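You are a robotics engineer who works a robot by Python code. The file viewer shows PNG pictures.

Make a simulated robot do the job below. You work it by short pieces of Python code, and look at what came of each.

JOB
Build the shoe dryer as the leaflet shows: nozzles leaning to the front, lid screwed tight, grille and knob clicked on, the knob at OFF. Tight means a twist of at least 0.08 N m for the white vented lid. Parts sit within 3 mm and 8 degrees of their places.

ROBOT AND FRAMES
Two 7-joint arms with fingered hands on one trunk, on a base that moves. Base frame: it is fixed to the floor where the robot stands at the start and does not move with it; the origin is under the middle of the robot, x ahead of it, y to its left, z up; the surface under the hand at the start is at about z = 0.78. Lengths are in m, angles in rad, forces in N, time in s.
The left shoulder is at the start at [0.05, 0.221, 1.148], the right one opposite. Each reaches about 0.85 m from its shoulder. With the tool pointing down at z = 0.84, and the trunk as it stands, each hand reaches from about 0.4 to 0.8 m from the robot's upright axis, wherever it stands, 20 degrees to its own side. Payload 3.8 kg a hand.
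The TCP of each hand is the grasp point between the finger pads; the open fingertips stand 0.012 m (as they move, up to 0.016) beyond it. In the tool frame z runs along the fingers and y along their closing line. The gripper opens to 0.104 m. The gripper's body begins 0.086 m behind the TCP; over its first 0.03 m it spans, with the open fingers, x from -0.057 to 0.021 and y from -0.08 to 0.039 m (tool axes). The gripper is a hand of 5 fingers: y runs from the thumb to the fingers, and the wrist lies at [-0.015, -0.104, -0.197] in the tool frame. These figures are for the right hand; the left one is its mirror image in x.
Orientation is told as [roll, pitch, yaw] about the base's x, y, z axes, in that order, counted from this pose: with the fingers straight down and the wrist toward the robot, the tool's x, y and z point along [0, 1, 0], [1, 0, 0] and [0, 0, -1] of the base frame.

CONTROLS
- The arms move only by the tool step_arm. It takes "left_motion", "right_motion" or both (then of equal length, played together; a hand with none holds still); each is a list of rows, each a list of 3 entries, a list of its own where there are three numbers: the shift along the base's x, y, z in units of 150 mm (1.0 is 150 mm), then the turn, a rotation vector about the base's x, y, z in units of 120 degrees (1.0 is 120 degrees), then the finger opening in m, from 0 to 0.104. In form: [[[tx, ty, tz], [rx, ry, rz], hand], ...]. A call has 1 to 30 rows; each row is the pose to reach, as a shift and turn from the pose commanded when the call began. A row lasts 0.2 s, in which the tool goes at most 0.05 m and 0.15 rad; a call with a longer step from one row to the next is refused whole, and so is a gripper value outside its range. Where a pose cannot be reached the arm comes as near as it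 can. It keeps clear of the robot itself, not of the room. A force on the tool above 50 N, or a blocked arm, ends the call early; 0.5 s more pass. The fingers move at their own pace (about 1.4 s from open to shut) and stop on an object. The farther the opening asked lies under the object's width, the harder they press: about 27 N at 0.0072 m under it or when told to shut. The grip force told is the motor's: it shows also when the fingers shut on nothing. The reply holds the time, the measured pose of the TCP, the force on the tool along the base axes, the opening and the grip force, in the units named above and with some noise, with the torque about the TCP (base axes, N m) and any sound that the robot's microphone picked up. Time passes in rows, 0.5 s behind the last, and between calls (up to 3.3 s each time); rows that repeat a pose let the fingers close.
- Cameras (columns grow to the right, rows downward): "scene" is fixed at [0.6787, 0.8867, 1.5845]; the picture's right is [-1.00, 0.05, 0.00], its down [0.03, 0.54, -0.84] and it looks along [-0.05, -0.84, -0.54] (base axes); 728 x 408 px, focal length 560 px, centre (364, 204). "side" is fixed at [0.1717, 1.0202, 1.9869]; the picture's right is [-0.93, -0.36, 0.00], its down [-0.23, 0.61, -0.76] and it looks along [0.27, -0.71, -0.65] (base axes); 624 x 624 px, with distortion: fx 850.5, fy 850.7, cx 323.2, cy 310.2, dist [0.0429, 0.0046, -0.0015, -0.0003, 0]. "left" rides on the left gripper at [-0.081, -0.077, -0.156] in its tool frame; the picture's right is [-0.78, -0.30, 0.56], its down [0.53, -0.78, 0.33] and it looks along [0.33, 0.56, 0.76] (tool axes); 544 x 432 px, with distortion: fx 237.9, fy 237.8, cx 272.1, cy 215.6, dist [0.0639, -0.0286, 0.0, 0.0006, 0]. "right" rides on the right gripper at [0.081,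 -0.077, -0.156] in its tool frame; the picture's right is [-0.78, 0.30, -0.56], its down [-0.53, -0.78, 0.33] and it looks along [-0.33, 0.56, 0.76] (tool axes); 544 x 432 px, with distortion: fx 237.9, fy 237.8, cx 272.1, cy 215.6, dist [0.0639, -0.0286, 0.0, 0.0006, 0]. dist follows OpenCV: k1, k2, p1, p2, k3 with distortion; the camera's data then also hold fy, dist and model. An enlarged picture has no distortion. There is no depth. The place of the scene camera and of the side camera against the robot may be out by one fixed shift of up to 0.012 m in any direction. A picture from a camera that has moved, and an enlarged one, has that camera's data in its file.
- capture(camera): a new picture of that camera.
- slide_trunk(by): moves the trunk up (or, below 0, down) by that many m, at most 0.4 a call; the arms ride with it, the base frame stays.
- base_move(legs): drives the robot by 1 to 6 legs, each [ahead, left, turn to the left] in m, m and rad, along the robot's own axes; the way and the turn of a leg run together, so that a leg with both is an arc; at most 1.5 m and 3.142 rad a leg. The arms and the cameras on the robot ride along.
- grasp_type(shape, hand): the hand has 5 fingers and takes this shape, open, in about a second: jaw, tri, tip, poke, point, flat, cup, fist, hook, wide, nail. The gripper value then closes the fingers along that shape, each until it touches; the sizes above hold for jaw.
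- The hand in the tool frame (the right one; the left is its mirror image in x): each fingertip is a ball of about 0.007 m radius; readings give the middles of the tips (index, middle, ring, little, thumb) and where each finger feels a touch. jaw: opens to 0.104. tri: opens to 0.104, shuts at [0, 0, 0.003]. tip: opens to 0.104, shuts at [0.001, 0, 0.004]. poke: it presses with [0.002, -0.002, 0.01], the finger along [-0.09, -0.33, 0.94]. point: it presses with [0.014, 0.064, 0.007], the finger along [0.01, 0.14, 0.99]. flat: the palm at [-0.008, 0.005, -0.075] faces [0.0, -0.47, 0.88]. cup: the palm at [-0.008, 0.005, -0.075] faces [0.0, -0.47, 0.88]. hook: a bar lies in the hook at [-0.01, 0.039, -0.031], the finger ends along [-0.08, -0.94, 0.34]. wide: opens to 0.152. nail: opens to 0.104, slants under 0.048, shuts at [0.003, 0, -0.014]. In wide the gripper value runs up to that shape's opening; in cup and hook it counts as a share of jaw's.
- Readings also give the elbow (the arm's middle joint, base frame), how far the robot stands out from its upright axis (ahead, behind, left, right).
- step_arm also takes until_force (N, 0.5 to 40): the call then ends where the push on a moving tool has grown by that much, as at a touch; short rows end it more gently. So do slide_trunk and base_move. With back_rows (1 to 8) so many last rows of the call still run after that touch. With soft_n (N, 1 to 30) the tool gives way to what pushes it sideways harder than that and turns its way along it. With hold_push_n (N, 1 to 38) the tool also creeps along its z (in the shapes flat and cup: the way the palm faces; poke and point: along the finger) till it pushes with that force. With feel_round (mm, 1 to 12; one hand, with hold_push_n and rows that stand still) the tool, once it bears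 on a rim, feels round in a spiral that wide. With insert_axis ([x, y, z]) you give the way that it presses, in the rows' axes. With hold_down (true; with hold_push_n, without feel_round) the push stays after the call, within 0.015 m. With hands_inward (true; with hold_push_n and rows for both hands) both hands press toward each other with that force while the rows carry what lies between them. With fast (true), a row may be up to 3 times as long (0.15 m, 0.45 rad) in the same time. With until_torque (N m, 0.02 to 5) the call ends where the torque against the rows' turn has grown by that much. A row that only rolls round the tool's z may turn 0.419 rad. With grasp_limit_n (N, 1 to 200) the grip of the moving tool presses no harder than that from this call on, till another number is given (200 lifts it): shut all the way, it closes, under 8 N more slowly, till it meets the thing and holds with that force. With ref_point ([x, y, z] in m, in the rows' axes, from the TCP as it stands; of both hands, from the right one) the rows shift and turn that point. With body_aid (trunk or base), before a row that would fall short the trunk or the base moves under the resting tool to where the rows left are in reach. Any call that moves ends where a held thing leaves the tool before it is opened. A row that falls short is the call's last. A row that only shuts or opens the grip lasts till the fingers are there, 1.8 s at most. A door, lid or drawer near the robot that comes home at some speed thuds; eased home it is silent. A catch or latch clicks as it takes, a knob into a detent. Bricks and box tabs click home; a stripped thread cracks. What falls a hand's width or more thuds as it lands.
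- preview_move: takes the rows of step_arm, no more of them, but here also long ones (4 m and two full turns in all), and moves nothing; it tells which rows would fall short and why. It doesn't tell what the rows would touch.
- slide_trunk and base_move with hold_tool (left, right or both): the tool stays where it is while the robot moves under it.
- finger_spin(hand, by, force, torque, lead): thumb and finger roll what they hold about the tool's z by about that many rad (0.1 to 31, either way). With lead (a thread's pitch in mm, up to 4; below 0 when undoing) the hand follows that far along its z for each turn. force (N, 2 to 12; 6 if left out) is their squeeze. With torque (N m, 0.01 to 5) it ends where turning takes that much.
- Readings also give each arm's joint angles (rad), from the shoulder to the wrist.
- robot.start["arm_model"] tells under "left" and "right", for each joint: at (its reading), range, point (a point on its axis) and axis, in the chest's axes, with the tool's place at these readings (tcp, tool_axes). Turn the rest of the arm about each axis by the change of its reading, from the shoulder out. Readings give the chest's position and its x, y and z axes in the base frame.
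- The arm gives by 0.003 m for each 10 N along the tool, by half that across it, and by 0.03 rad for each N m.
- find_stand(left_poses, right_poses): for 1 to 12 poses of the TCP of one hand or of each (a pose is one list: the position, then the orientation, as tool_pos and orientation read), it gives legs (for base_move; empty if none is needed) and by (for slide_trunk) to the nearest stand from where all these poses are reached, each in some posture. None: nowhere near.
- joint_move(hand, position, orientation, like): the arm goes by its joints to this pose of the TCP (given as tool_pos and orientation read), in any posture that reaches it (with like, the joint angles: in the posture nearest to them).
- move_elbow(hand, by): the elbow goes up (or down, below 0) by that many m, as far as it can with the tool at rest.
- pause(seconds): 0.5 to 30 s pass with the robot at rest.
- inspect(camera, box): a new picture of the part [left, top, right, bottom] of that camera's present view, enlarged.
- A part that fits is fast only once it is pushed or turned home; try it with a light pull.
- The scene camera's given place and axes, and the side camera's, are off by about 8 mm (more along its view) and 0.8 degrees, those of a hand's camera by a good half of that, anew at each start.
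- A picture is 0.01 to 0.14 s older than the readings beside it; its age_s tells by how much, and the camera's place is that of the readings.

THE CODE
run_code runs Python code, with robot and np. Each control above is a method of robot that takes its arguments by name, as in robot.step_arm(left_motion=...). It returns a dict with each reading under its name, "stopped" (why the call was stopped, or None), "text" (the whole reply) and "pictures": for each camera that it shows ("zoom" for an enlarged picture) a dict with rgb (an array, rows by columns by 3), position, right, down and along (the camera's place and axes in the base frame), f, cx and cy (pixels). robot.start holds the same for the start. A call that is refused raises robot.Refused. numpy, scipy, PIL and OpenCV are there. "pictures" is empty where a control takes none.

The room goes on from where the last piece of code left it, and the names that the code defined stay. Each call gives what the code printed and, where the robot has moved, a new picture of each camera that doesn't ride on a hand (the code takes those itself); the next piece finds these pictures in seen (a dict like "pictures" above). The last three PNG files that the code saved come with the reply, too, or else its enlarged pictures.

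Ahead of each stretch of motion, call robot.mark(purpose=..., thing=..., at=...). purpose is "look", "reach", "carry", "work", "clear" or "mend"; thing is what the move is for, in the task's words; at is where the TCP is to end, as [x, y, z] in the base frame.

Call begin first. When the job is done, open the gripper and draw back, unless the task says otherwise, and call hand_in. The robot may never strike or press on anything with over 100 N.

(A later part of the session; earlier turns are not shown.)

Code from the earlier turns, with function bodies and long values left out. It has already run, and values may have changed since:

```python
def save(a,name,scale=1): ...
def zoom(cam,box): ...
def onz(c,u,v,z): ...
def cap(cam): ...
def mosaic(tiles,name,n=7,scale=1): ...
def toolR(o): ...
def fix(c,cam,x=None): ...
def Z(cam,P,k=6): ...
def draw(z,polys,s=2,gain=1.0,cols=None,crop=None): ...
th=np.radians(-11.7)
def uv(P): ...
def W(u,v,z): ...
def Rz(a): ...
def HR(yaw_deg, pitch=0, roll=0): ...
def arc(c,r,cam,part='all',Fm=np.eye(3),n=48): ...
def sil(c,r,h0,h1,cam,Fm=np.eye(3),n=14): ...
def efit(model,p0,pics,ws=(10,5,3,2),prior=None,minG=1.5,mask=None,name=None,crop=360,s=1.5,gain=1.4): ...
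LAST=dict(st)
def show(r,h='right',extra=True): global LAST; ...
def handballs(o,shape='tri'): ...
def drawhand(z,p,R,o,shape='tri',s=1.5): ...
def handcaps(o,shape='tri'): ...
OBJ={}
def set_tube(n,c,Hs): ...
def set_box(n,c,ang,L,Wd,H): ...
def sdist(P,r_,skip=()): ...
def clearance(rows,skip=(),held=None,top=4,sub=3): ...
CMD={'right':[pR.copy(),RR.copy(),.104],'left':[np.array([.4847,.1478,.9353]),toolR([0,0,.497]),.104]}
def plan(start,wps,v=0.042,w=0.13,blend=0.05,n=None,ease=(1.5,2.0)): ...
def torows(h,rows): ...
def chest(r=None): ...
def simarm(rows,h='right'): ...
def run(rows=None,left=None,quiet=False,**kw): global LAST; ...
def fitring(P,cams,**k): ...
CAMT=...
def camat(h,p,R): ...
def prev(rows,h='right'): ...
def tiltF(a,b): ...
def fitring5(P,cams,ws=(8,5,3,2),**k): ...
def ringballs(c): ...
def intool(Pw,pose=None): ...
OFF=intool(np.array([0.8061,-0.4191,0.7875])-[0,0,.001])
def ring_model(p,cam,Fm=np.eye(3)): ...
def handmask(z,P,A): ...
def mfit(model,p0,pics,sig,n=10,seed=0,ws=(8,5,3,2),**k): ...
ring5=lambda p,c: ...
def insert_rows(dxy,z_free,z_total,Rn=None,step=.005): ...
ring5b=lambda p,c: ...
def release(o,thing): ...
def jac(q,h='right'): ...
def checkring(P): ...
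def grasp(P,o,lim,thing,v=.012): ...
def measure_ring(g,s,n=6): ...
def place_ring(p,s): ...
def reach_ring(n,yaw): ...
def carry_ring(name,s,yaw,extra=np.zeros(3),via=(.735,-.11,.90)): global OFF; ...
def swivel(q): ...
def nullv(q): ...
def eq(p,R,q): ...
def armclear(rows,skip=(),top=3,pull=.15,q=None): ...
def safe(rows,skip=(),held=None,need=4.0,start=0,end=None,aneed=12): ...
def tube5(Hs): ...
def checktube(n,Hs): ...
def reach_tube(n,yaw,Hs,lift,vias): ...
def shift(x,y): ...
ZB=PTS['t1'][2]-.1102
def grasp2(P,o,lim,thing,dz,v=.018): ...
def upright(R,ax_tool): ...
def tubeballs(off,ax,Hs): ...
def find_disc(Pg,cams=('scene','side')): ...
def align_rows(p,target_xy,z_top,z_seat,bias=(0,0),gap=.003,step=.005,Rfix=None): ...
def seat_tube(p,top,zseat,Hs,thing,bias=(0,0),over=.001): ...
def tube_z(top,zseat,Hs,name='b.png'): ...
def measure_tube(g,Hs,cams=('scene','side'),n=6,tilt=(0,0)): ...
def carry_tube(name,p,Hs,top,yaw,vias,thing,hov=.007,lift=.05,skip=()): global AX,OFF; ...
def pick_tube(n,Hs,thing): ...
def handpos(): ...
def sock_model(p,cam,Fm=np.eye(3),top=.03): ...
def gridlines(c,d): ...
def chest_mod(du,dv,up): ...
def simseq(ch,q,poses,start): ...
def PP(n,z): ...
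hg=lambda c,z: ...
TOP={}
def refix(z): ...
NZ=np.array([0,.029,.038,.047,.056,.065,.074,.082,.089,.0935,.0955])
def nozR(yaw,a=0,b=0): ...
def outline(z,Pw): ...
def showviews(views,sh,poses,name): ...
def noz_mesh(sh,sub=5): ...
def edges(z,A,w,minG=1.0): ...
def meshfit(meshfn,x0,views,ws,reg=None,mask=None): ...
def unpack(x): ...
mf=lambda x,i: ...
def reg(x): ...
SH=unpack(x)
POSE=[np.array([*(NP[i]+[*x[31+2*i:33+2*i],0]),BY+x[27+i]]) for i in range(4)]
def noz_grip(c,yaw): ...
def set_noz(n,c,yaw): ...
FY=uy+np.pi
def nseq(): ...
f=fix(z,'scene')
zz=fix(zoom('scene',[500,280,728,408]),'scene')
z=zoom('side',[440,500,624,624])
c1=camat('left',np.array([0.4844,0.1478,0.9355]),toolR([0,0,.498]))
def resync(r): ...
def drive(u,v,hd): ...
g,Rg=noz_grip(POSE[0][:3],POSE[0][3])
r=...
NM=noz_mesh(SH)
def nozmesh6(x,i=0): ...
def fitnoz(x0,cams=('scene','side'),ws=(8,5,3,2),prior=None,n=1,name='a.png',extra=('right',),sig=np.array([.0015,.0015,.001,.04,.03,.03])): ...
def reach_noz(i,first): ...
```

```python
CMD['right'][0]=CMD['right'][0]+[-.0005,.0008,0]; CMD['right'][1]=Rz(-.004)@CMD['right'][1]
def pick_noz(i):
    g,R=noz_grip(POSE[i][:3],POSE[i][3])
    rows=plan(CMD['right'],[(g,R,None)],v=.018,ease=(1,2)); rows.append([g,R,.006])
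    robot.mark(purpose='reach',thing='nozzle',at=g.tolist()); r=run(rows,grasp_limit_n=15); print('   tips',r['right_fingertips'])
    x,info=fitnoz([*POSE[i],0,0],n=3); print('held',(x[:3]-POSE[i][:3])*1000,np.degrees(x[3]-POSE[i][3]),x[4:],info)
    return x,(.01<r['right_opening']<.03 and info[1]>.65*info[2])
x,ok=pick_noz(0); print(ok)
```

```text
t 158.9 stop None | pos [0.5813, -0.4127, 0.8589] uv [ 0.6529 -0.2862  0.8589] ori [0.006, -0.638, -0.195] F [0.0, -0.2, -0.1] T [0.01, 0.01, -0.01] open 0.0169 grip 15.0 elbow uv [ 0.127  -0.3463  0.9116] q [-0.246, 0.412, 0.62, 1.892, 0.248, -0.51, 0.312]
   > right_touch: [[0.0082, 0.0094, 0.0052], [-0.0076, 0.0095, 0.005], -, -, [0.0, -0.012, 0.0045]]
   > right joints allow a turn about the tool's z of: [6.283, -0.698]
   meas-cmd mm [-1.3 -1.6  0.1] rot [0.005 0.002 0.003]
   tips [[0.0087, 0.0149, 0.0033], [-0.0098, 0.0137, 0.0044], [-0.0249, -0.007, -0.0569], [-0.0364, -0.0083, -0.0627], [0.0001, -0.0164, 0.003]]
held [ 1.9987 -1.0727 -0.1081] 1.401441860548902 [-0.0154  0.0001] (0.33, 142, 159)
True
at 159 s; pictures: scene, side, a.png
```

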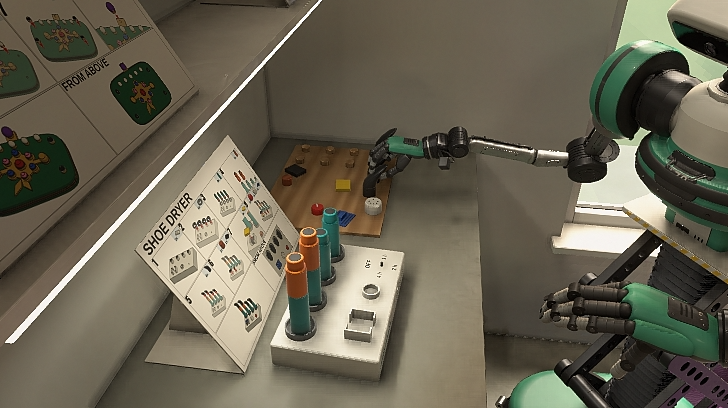

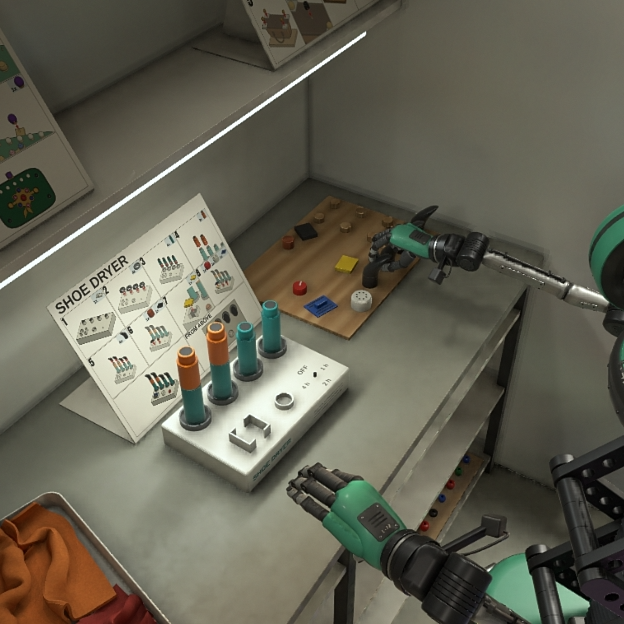

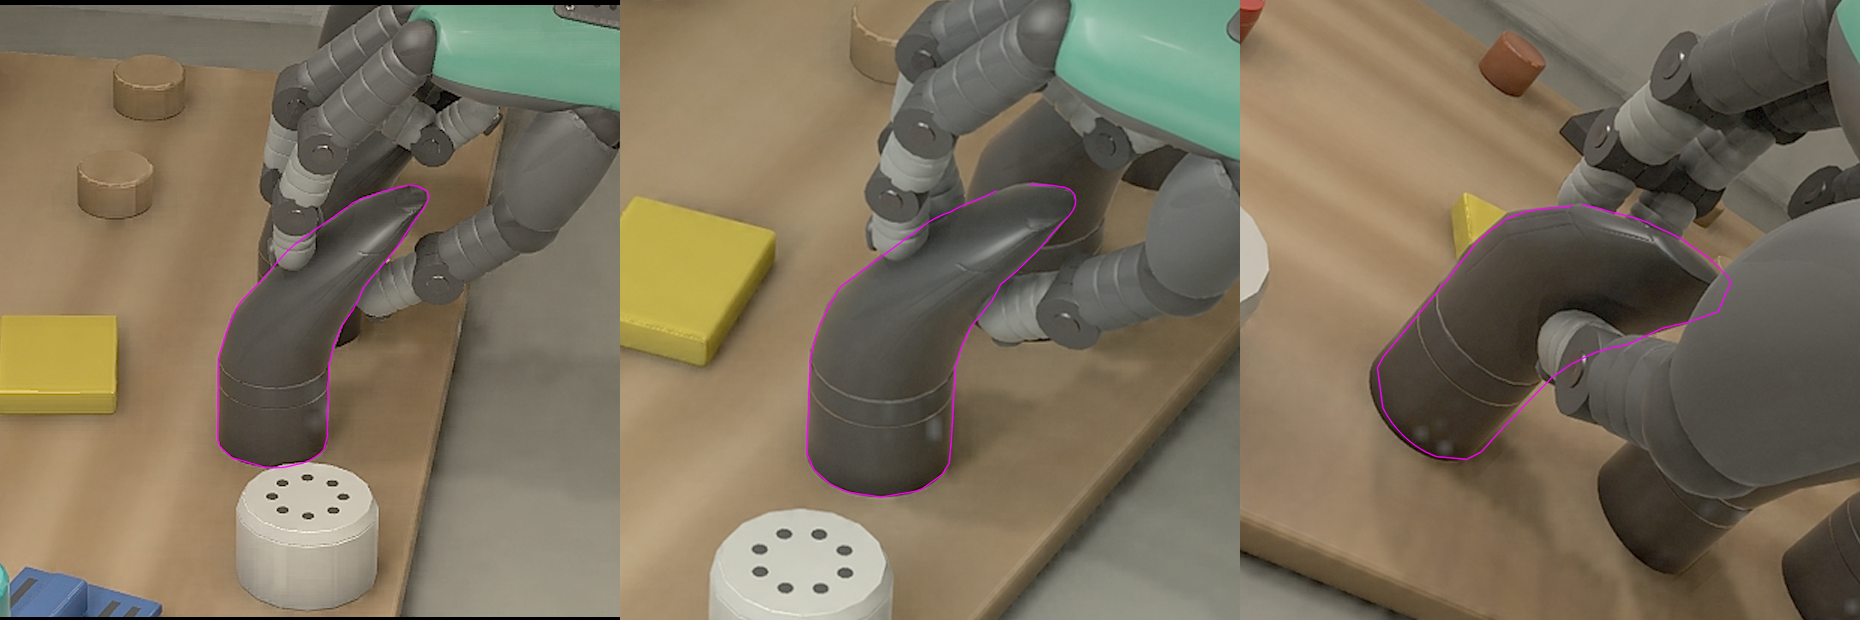

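```python
def obj_in_tool(x):
    p,R,_=CMD['right']; return R.T@(x[:3]-p),R.T@nozR(*x[3:6])
def tool_for(off,Ro,pos,Rw):
    R=Rw@Ro.T; return np.array(pos)-R@off,R
def nozballs(off,Ro):
    L=[[0,0,.018,.018],[0,0,.03,.018]]+[[.014*np.cos(a),.014*np.sin(a),.004,.004] for a in np.linspace(0,6.28,10,endpoint=False)]
    for z0 in (.045,.058,.07,.08,.088):
        a,t,w=[np.interp(z0,NZ,k) for k in SH]; L+=[[a,b*(w-t*.85),z0,t*.85] for b in (-1,0,1)]
    L=np.array(L); return np.hstack([off+L[:,:3]@Ro.T,L[:,3:]])
def localize(cam,k,c,models):
    z=Z(cam,c,k)
    p,info,t=efit(lambda p,o:[P+p for m in models for P in m(o)],[0,0,0],[z],ws=(14,8,4,2),prior=[.001]*3,mask=LMASK,crop=620); print('  localize',cam,p*1000,info); return p,t
LMASK=handmask
def stack_model(i):
    L=[lambda o:sil(np.array([*TOP[i][:2],TOP[i][2]-.0202]),.018,-.05,-.003,o)+[arc(TOP[i]-[0,0,.02],.018,o,'near')]+sil(TOP[i]-[0,0,.0202],.01455,.005,.014,o,n=5)]
    return L
def fitnoz2(x0,i,hand=('right','left'),n=3):
    x0=np.array(x0,float); c=x0[:3]+[-.008,0,.035]; K={'scene':5,'side':6,'left':6,'right':2.2}; pics=[Z(k,c,K[k]) for k in ('scene','side')]
    for k in hand:
        sh,t=localize(k,K[k],TOP[i]-[0,0,.015],stack_model(i)); z=Z(k,c,K[k]); z['position']=z['position']-sh; pics.append(z)
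    rng=np.random.default_rng(0); best=None
    for j in range(n):
        xs=x0+(rng.normal(size=6)*np.array([.0015,.0015,.001,.03,.02,.02]) if j else 0)
        x,info=meshfit(nozmesh6,xs,[(0,z) for z in pics],(14,9,5,3,2),mask=handmask)
        if best is None or info[1]>best[1][1]: best=(x,info)
    x,info=best; Pw=nozmesh6(x)
    mosaic([draw(z,[Pw.reshape(-1,3)[outline(z,Pw)]]+stack_model(i)[0](z['position']),s=1.5,gain=1.6,crop=(c,660)) for z in pics],'a.png',2)
    print('nozzle off mm',(x[:3]-TOP[i])*1000,'yaw err deg',round(np.degrees(x[3]-FY),2),'tilt',x[4:],info); return x,info
def carry_noz(i,x):
    global OFF,RO
    OFF,RO=obj_in_tool(x); OBJ.pop('n%d'%(i+1),None); H1,R1=tool_for(OFF,RO,TOP[i+1]+[0,0,.007],Rz(FY)); p0=CMD['right'][0]
    rows=plan(CMD['right'],[(p0+[0,0,.055],None,None),(W(.675,-.10,H1[2]+.018),R1,None),(H1+[0,0,.022],R1,None),(H1,None,None)],blend=[.025,.09,.02],ease=(3,4))
    pv=prev(rows); print(pv)
    if not(safe(rows,held=nozballs(OFF,RO),start=2) and pv.startswith('every')): print('NOT SAFE'); return None,None
    robot.mark(purpose='carry',thing='nozzle',at=(H1-[0,0,.027]).tolist()); run(rows); OBJ['peg_n%d'%i]=[(*POSE[i][:2],.0135,ZB,ZB+.014)]
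    return fitnoz2([*(TOP[i+1]+[0,0,.007]),FY,0,0],i+1)
x,info=carry_noz(0,x)
```

```text
every row is in reach
n 21 hand [('O1', 7.4, 18), ('O2', 28.3, 13), ('n2', 43.2, 0), ('lid', 47.7, 0)] 
  arm0 ([('table', 119, 8), ('n2', 167, 0), ('wall', 191, 2)], 'ikerr 0.0000 dmax 0.600', array([ 1.36, -0.13, -0.56,  0.73, -0.62, -1.26,  1.13]), array([0.324, 0.002, 1.098]), 28) 
  armP ([('table', 110, 8), ('n2', 167, 0), ('n3', 199, 0)], 'ikerr 0.0000 dmax 0.600', array([ 1.45, -0.03, -0.88,  0.73, -0.32, -1.31,  1.24]), array([ 0.342, -0.013,  1.116]), 48)
t 163.6 stop None | pos [0.7367, 0.129, 1.0815] uv [0.6952 0.2757 1.0815] ori [0.021, -0.64, -0.278] F [0.7, -0.1, -0.3] T [0.04, -0.03, -0.05] open 0.0156 grip 15.0 elbow uv [ 0.3443 -0.0151  1.1121] q [1.424, -0.037, -0.826, 0.757, -0.372, -1.307, 1.218]
   > right_touch: [[0.0084, 0.0097, 0.0052], [-0.0064, 0.0103, 0.0066], -, -, [-0.0007, -0.0126, 0.0049]]
   > right joints allow a turn about the tool's z of: [0.175, -1.745]
   meas-cmd mm [ 0.1 -0.7  0.8] rot [ 0.001 -0.003  0.005]
  localize right [ 0.9703 -0.0803  0.7105] (0.28, 49, 55)
  localize left [ 6.2797 -3.5598 -1.5453] (0.14, 51, 59)
nozzle off mm [1.7228 1.1033 6.9829] yaw err deg 0.4 tilt [-0.0088 -0.0121] (0.45, 201, 243)
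at 164 s; pictures: scene, side, a.png
```

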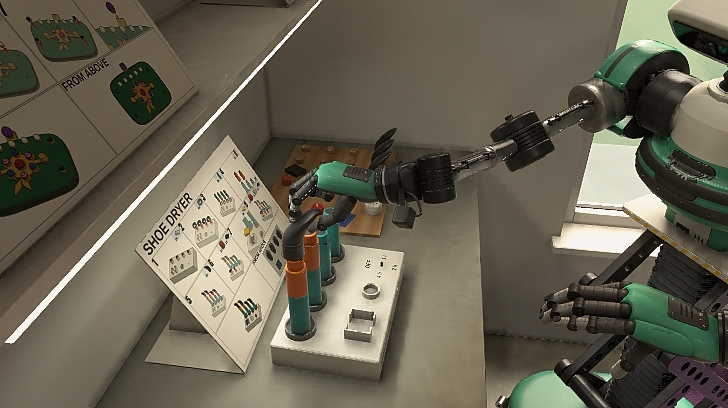

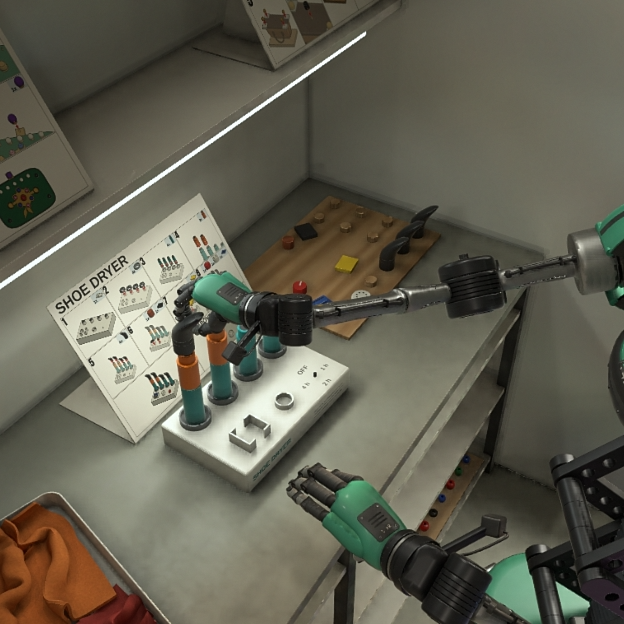

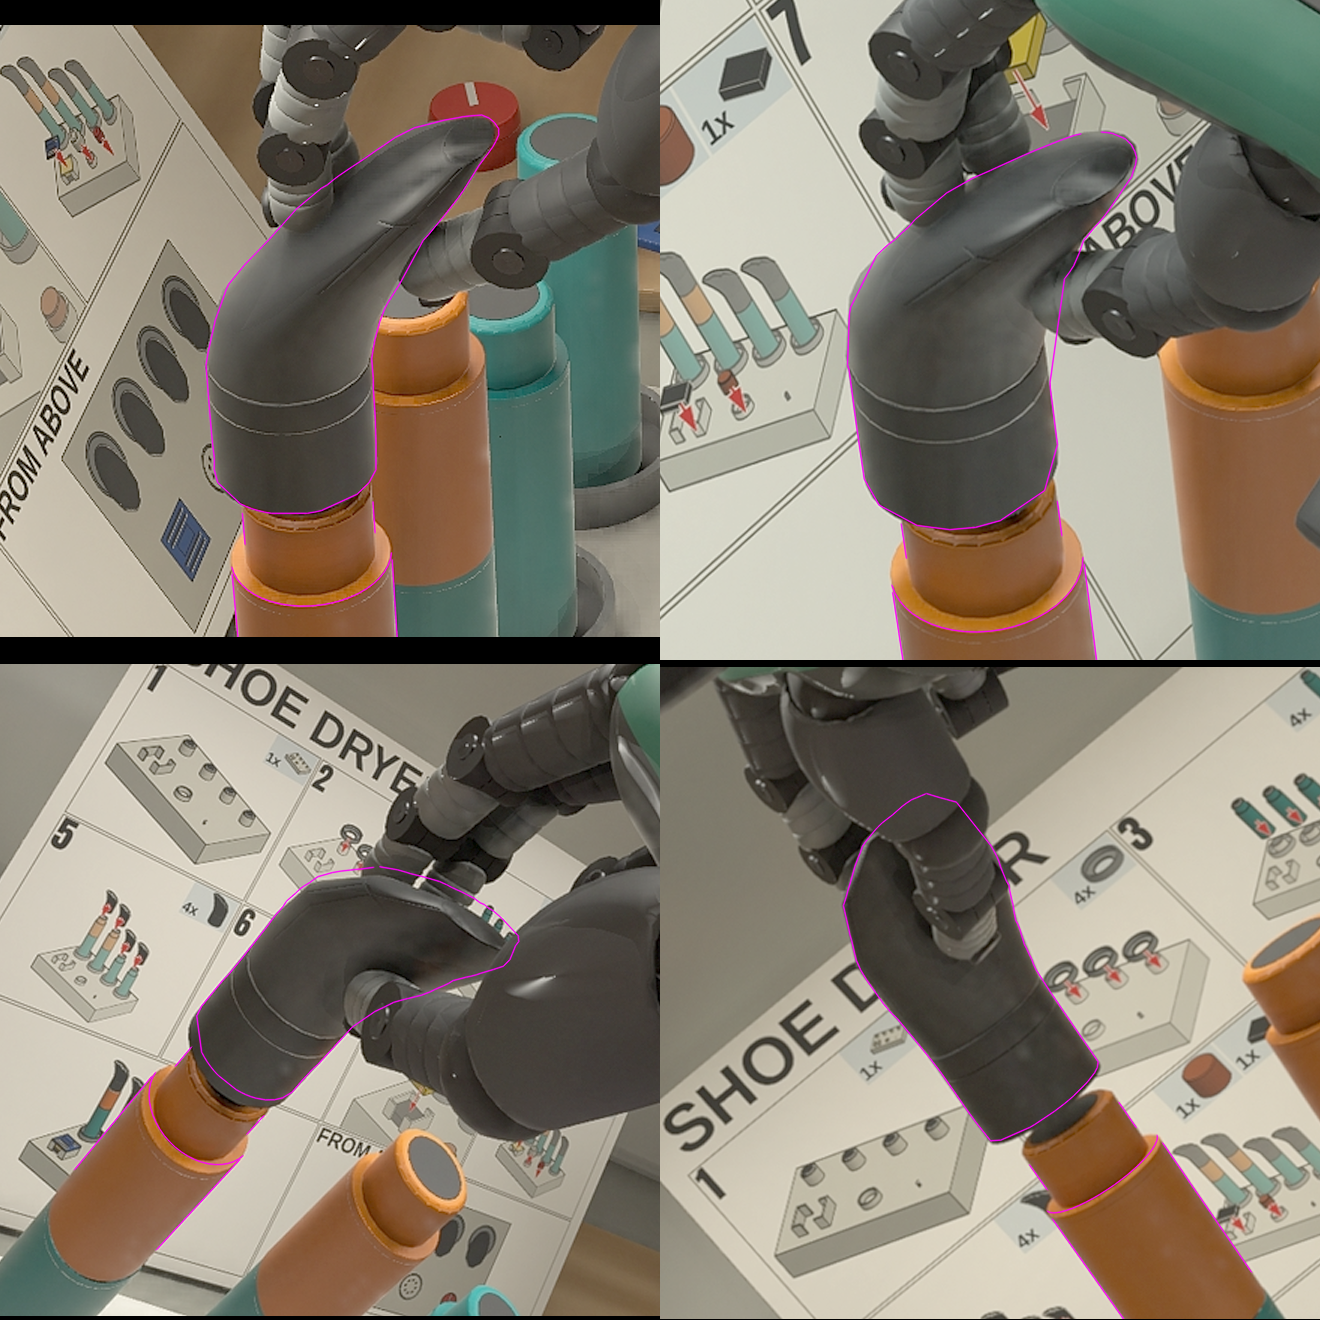

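```python
import inspect as _i
def insert_noz(i,x):
    off,Ro=obj_in_tool(x); T=TOP[i+1]; o=CMD['right'][2]
    rows=[[*tool_for(off,Ro,T+[0,0,dz],Rz(FY)),o] for dz in (.005,.0025,-.001,-.005,-.010,-.015,-.019,-.022)]
    robot.mark(purpose='carry',thing='nozzle',at=rows[-1][0].tolist())
    r=run(rows,until_force=8)
    return r
r=insert_noz(0,x)
x1,info=fitnoz2([*(TOP[1]-[0,0,.02]),FY,0,0],1)
```

```text
t 165.6 stop None | pos [0.7346, 0.1264, 1.0554] uv [0.6937 0.2727 1.0554] ori [0.028, -0.624, -0.289] F [0.3, 0.2, 3.4] T [-0.04, -0.09, 0.03] open 0.0155 grip 15.0 elbow uv [ 0.3462 -0.0177  1.0992] q [1.401, -0.009, -0.894, 0.775, -0.321, -1.318, 1.272]
   > right_touch: [[0.0095, 0.01, 0.0054], [-0.0075, 0.0108, 0.007], -, -, [0.0003, -0.0113, 0.0043]]
   > right joints allow a turn about the tool's z of: [0.175, -1.745]
   meas-cmd mm [-1.2 -1.7  3.4] rot [ 0.002 -0.001  0.005]
  localize right [ 0.0071  0.642  -2.6855] (0.44, 47, 58)
  localize left [ 0.3355  0.2833 -0.8038] (0.59, 42, 55)
nozzle off mm [ -1.6717   0.7423 -18.726 ] yaw err deg -2.32 tilt [ 0.0169 -0.0047] (0.53, 220, 246)
at 166 s; pictures: scene, side, a.png
```

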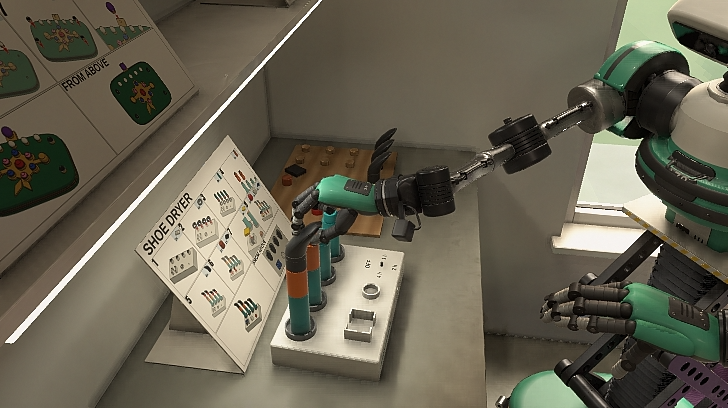

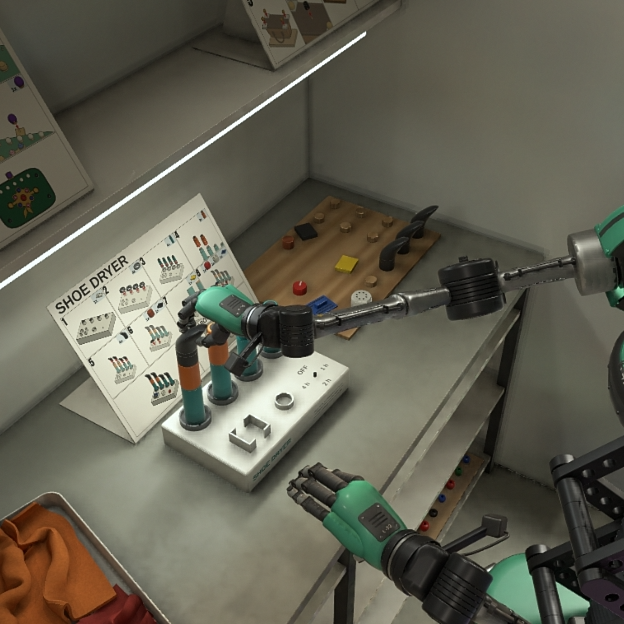

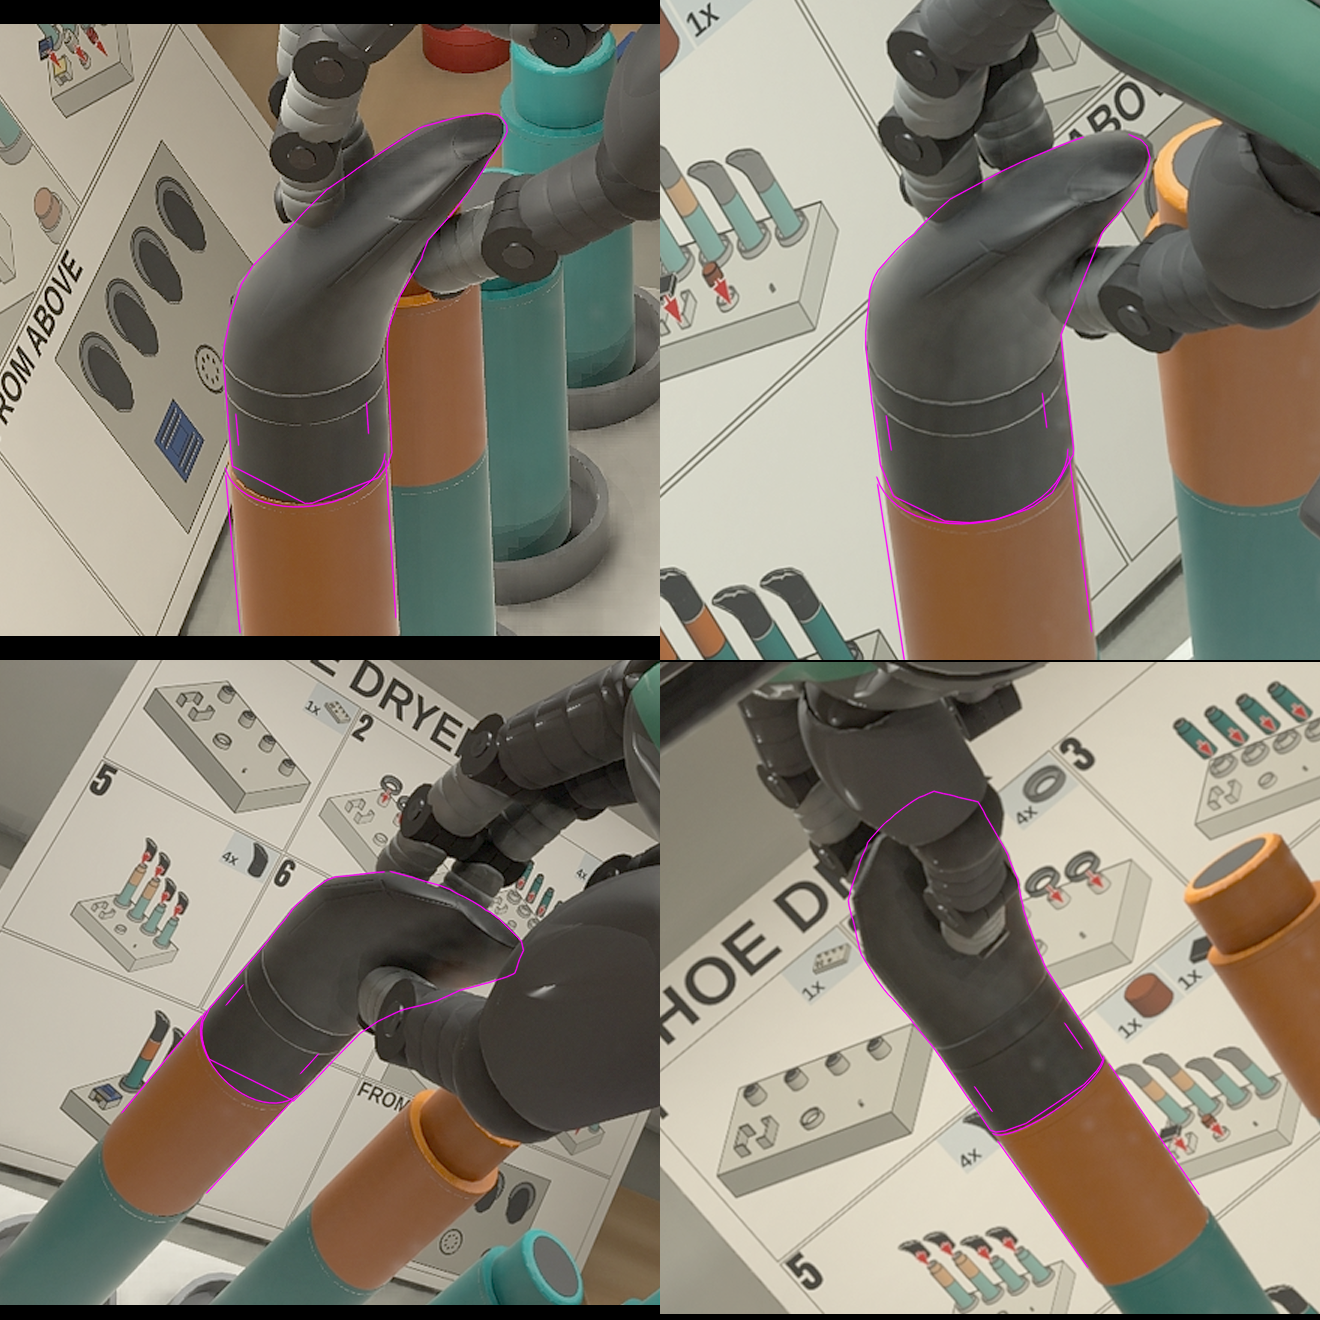

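```python
c=TOP[1]-[0,0,.02]
mosaic([draw(Z(k,c,K),[],s=2.2,gain=1.6,crop=(c,660)) for k,K in (('scene',6),('side',6),('left',6),('right',4))],'a.png',2)
```

```text
at 166 s; pictures: a.png
```

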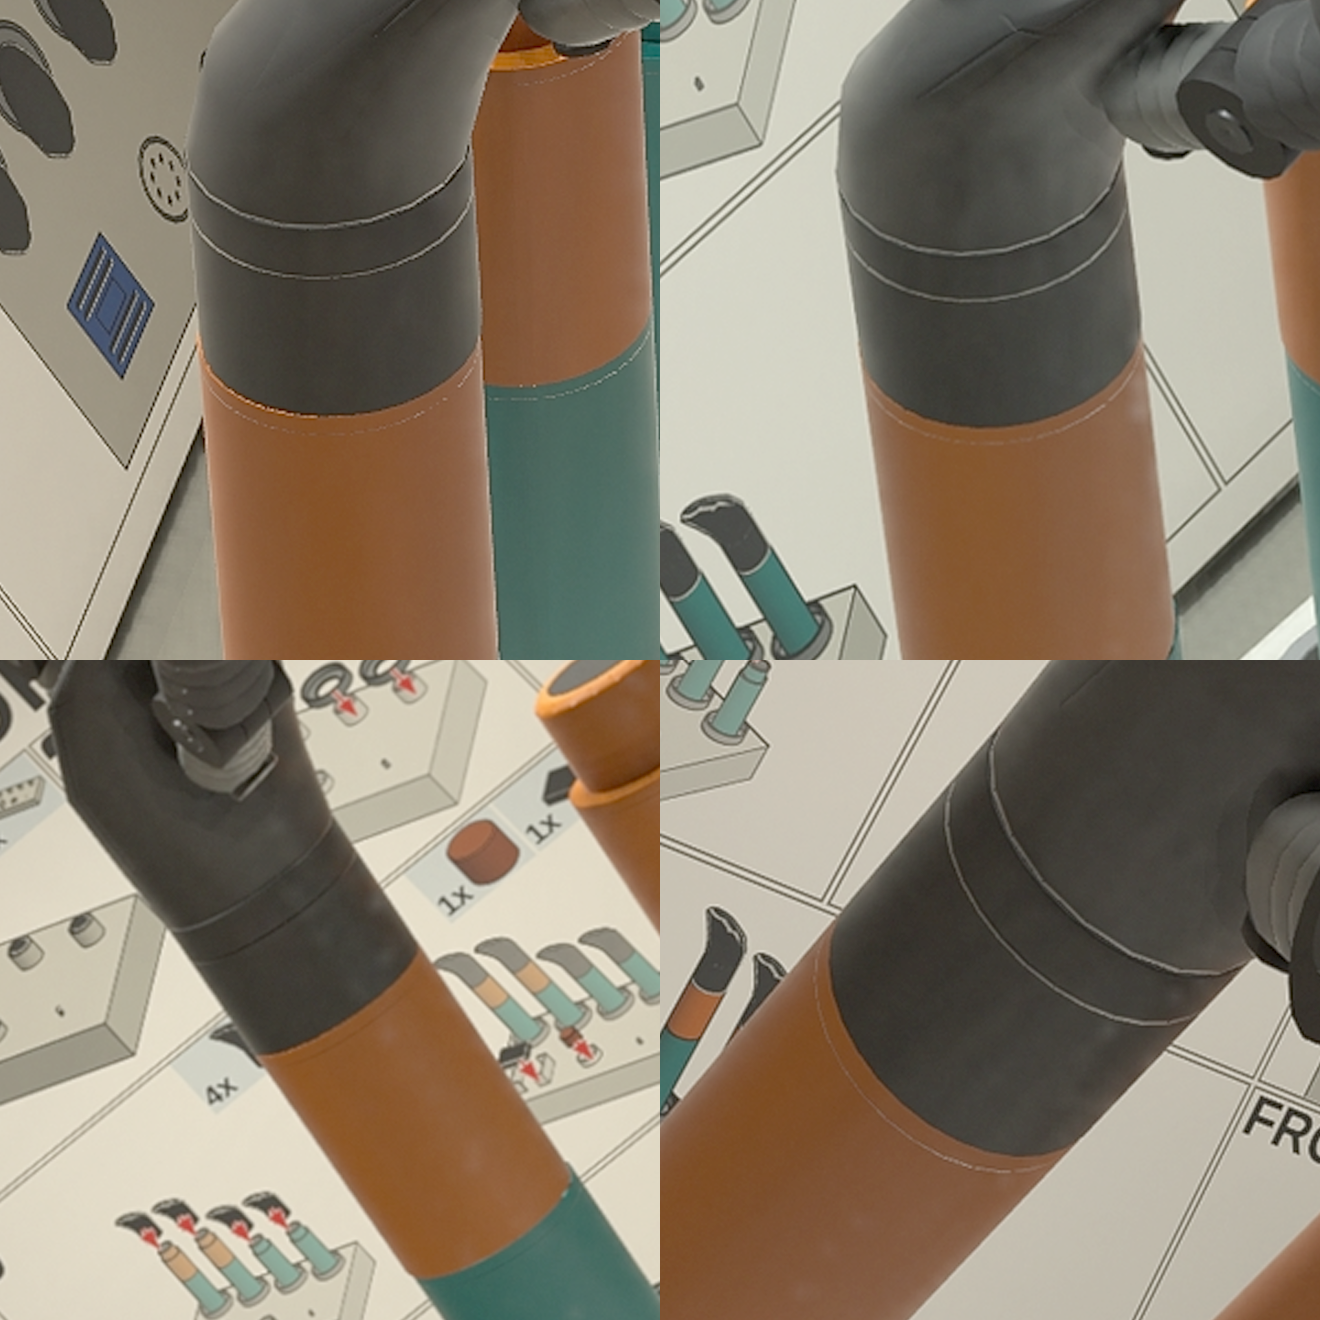

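```python
r=release(.044,'nozzle')
x1,info=fitnoz2([*(TOP[1]-[0,0,.02]),FY,0,0],1)
set_noz('N1',[*x1[:3]],x1[3])
```

```text
t 167.3 stop None | pos [0.7354, 0.1254, 1.052] uv [0.6947 0.2719 1.052 ] ori [0.028, -0.618, -0.29] F [0.1, -0.2, -0.6] T [0.03, -0.01, 0.04] open 0.0439 grip 0.0 elbow uv [ 0.3462 -0.0177  1.0992] q [1.401, -0.009, -0.892, 0.773, -0.319, -1.318, 1.272]
   > left_mean force: [0.1, -0.04, 0.03]
   > right_mean force: [-0.15, 0.13, 1.26]
   > right joints allow a turn about the tool's z of: [0.175, -1.745]
   meas-cmd mm [-0.4 -2.7  0. ] rot [0.004 0.005 0.004]
  localize right [ 0.2045  0.5541 -3.9596] (0.2, 52, 60)
  localize left [ 6.0726 -4.1536 -1.4531] (0.09, 53, 56)
nozzle off mm [ -0.9641   0.8294 -19.6231] yaw err deg -2.88 tilt [ 0.0065 -0.0031] (0.52, 228, 269)
at 167 s; pictures: scene, side, a.png
```

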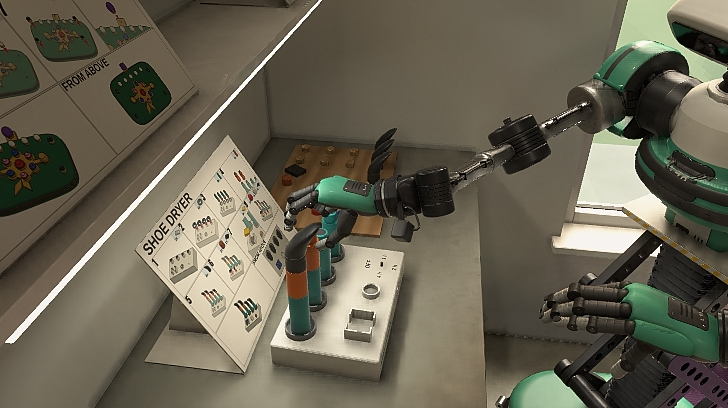

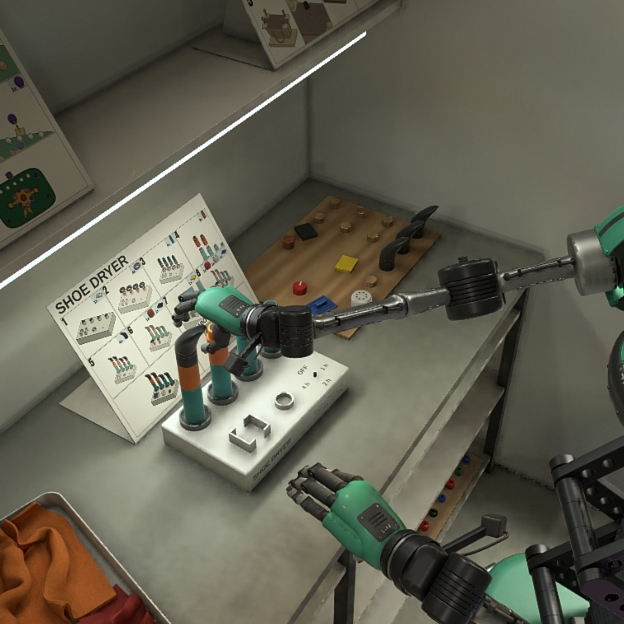

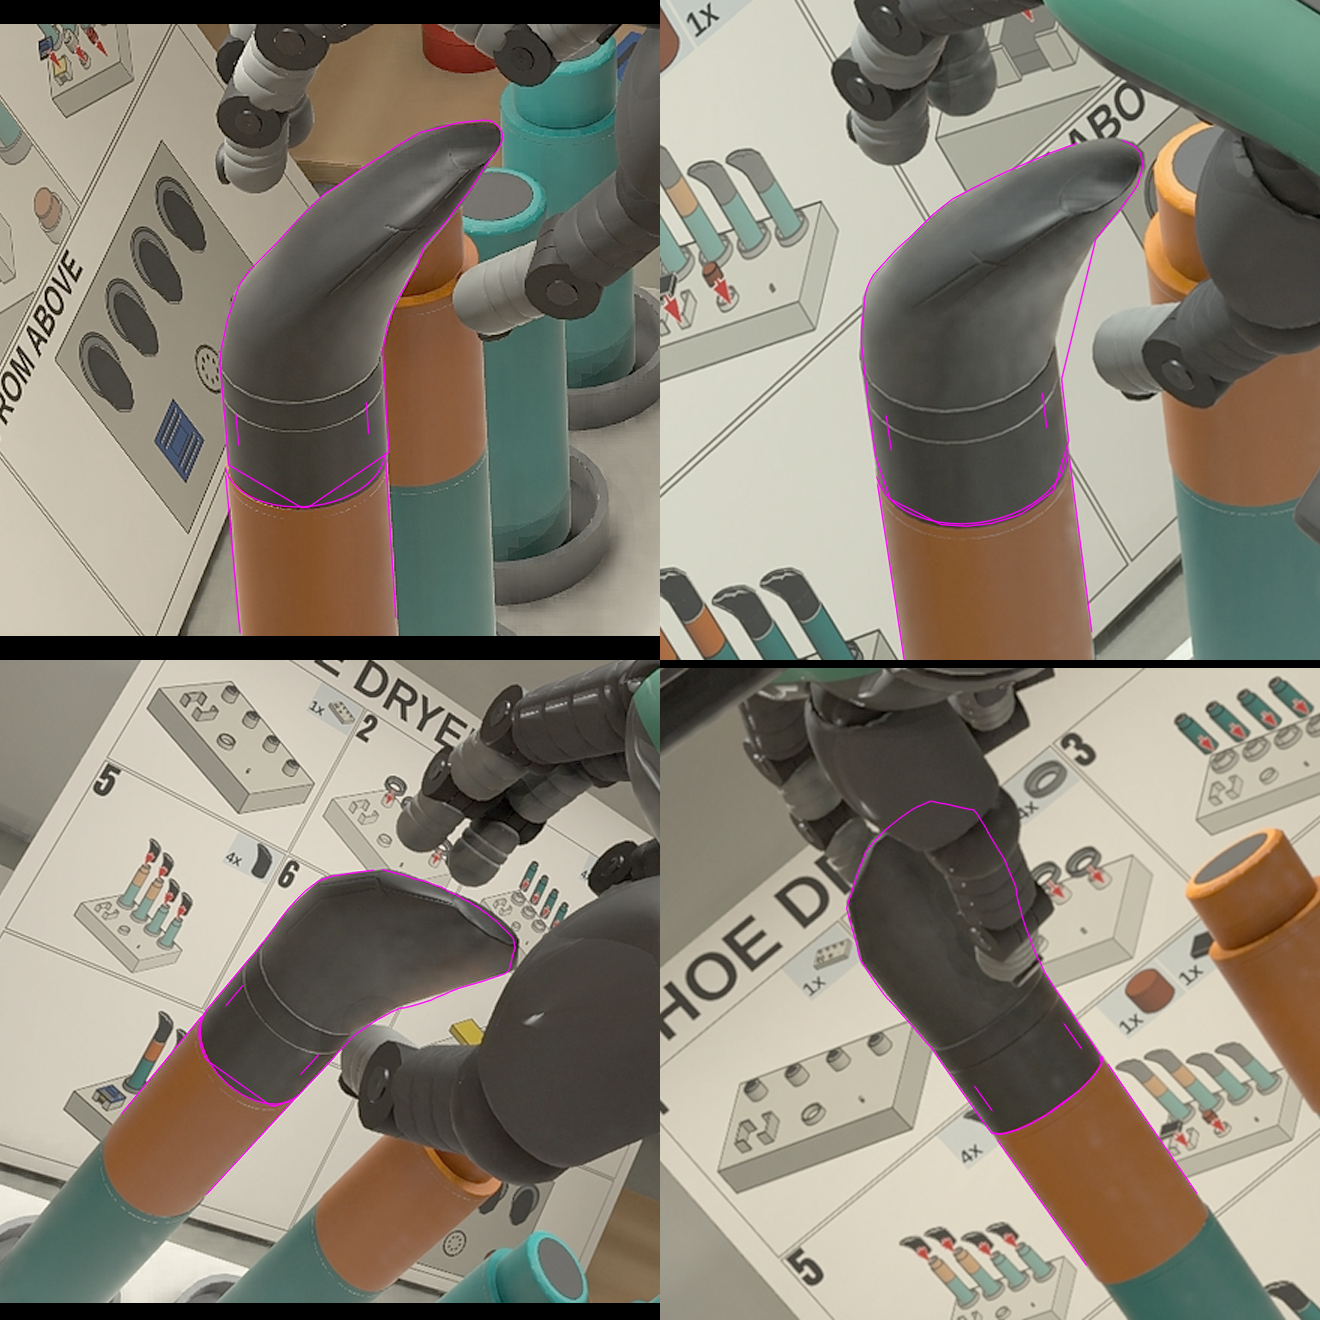

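```python
p,R,_=CMD['right']; ax=-R[:,2]
ok=reach_noz(1,[(p+ax*.065,None,None),(W(.66,-.06,p[2]+.03),None,None)])
print(ok)
x1,info=fitnoz([*(TOP[1]-[0,0,.02]),FY,0,0]); print((x1[:3]-TOP[1])*1000,np.degrees(x1[3]-FY),x1[4:],info)
```

```text
every row is in reach
n 21 hand [('n2', 14.4, 18), ('N1', 39.4, 0), ('n3', 49.0, 18), ('board', 83.2, 18)] 
  arm0 ([('wall', 110, 17), ('N1', 168, 0), ('table', 178, 7)], 'ikerr 0.0000 dmax 0.595', array([-0.63,  0.61,  0.82,  1.96,  0.4 , -0.42,  0.52]), array([ 0.098, -0.425,  0.986]), 61) 
  armP ([('table', 135, 10), ('N1', 168, 0), ('wall', 198, 18)], 'ikerr 0.0000 dmax 0.595', array([-0.17,  0.26,  0.94,  1.96,  0.7 , -0.69, -0.27]), array([ 0.116, -0.311,  0.897]), 25)
t 172.2 stop None | pos [0.5392, -0.4823, 0.9] uv [ 0.6258 -0.3629  0.9   ] ori [-0.001, -0.642, -0.188] F [0.2, 0.6, 0.3] T [0.0, -0.02, 0.01] open 0.0439 grip 0.0 elbow uv [ 0.2232 -0.4581  1.244 ] q [0.74, 1.997, -1.48, 1.953, -0.719, -0.705, 2.655]
   > right joints allow a turn about the tool's z of: [1.92, -0.524]
   meas-cmd mm [ 0.3 -3.5  1.1] rot [-0.001 -0.001  0.004]
nozzle off [ 0.0329 -0.2022  0.0003] 0.01942679296690501 (0.28, 167, 187)
hand cam-cmd [-0.5304 -2.0794 -1.6838]
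True
Traceback (most recent call last):
  File "code81", line 5, in <module>
    x1,info=fitnoz([*(TOP[1]-[0,0,.02]),FY,0,0]); print((x1[:3]-TOP[1])*1000,np.degrees(x1[3]-FY),x1[4:],info)
            ~~~~~~^^^^^^^^^^^^^^^^^^^^^^^^^^^^^^
  File "code74", line 13, in fitnoz
    Pw=nozmesh6(x); T.append(draw(z,[Pw.reshape(-1,3)[outline(z,Pw)]],s=1.5,gain=1.8,crop=(c,620)))
                                                      ~~~~~~~^^^^^^
  File "code68", line 18, in outline
    n,m,_=Pw.shape; UVp=proj(z,Pw.reshape(-1,3)); lo=UVp.min(0)-4; S_=4; Q=((UVp-lo)*S_).reshape(n,m,2); im=np.zeros((int(Q[...,1].max())+20,int(Q[...,0].max())+20),np.uint8)
                                                                                                            ~~~~~~~~^^^^^^^^^^^^^^^^^^^^^^^^^^^^^^^^^^^^^^^^^^^^^^^^^^^^^^^^^^
numpy._core._exceptions._ArrayMemoryError: Unable to allocate 23.3 PiB for an array with shape (168128041, 156023875) and data type uint8
at 172 s; pictures: scene, side, a.png
```

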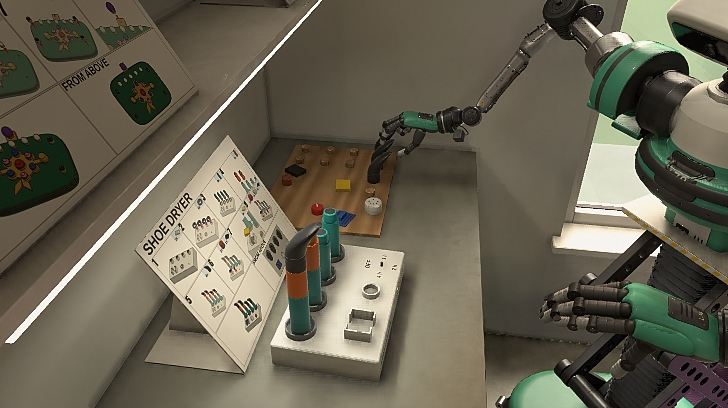

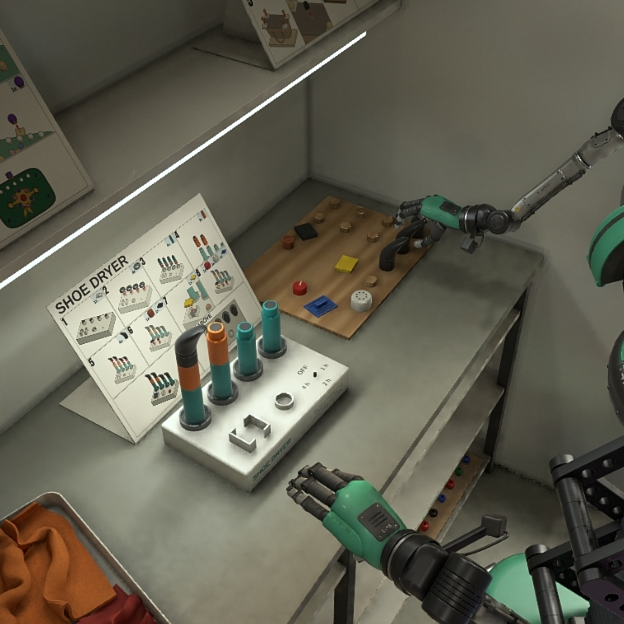

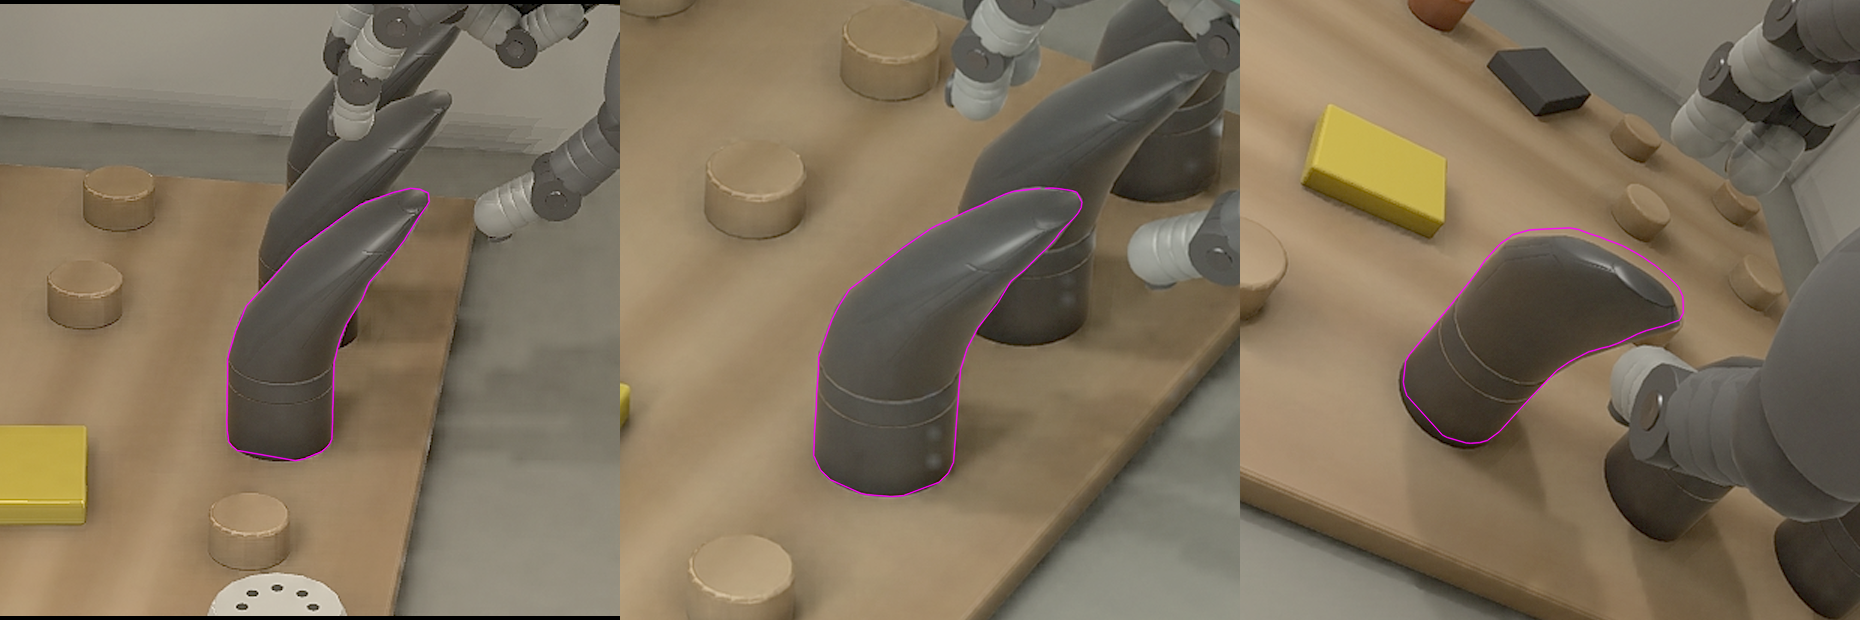

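```python
am=robot.start['arm_model']['right']
print([j['range'] for j in am['joints']] if isinstance(am,dict) and 'joints' in am else am)
x1,info=fitnoz2([*(TOP[1]-[0,0,.02]),FY,0,0],1,hand=('left',))
```

```text
{'at': [0.73251, 0.96237, 0.27803, 1.97571, 1.054, -1.96524, 0.19548], 'range': [[-1.15192, 2.96706], [-0.40143, 2.56563], [-2.56563, 2.56563], [0.03491, 2.51327], [-2.86234, 2.86234], [-2.00713, 2.00713], [-3.00197, 3.00197]], 'point': [[0.0397, -0.152, 0.0002], [0.0397, -0.221, 0.0002], [0.0732, -0.2929, -0.037], [0.168, -0.4652, -0.0998], [0.2236, -0.4706, -0.0062], [0.3056, -0.4306, 0.1973], [0.3446, -0.4306, 0.1585]], 'axis': [[0.0, -1.0, 0.0001], [-0.7433, -0.0001, -0.6689], [0.3823, -0.8206, -0.4248], [-0.7318, -0.5496, 0.403], [0.3679, 0.1792, 0.9125], [0.1372, -0.981, 0.1374], [0.7077, 0.0, -0.7065]], 'slides': [False, False, False, False, False, False, False], 'tcp': [0.4367, -0.4156, 0.0167], 'tool_axes': [[0.0, 1.0, 0.0001], [0.9902, -0.0001, 0.14], [0.14, 0.0001, -0.9902]]}
  localize left [ 6.2655 -4.1725 -1.4735] (0.09, 54, 58)
nozzle off mm [ -0.8659   0.7323 -20.1723] yaw err deg -1.65 tilt [ 0.003  -0.0003] (0.51, 186, 217)
at 172 s; pictures: a.png
```

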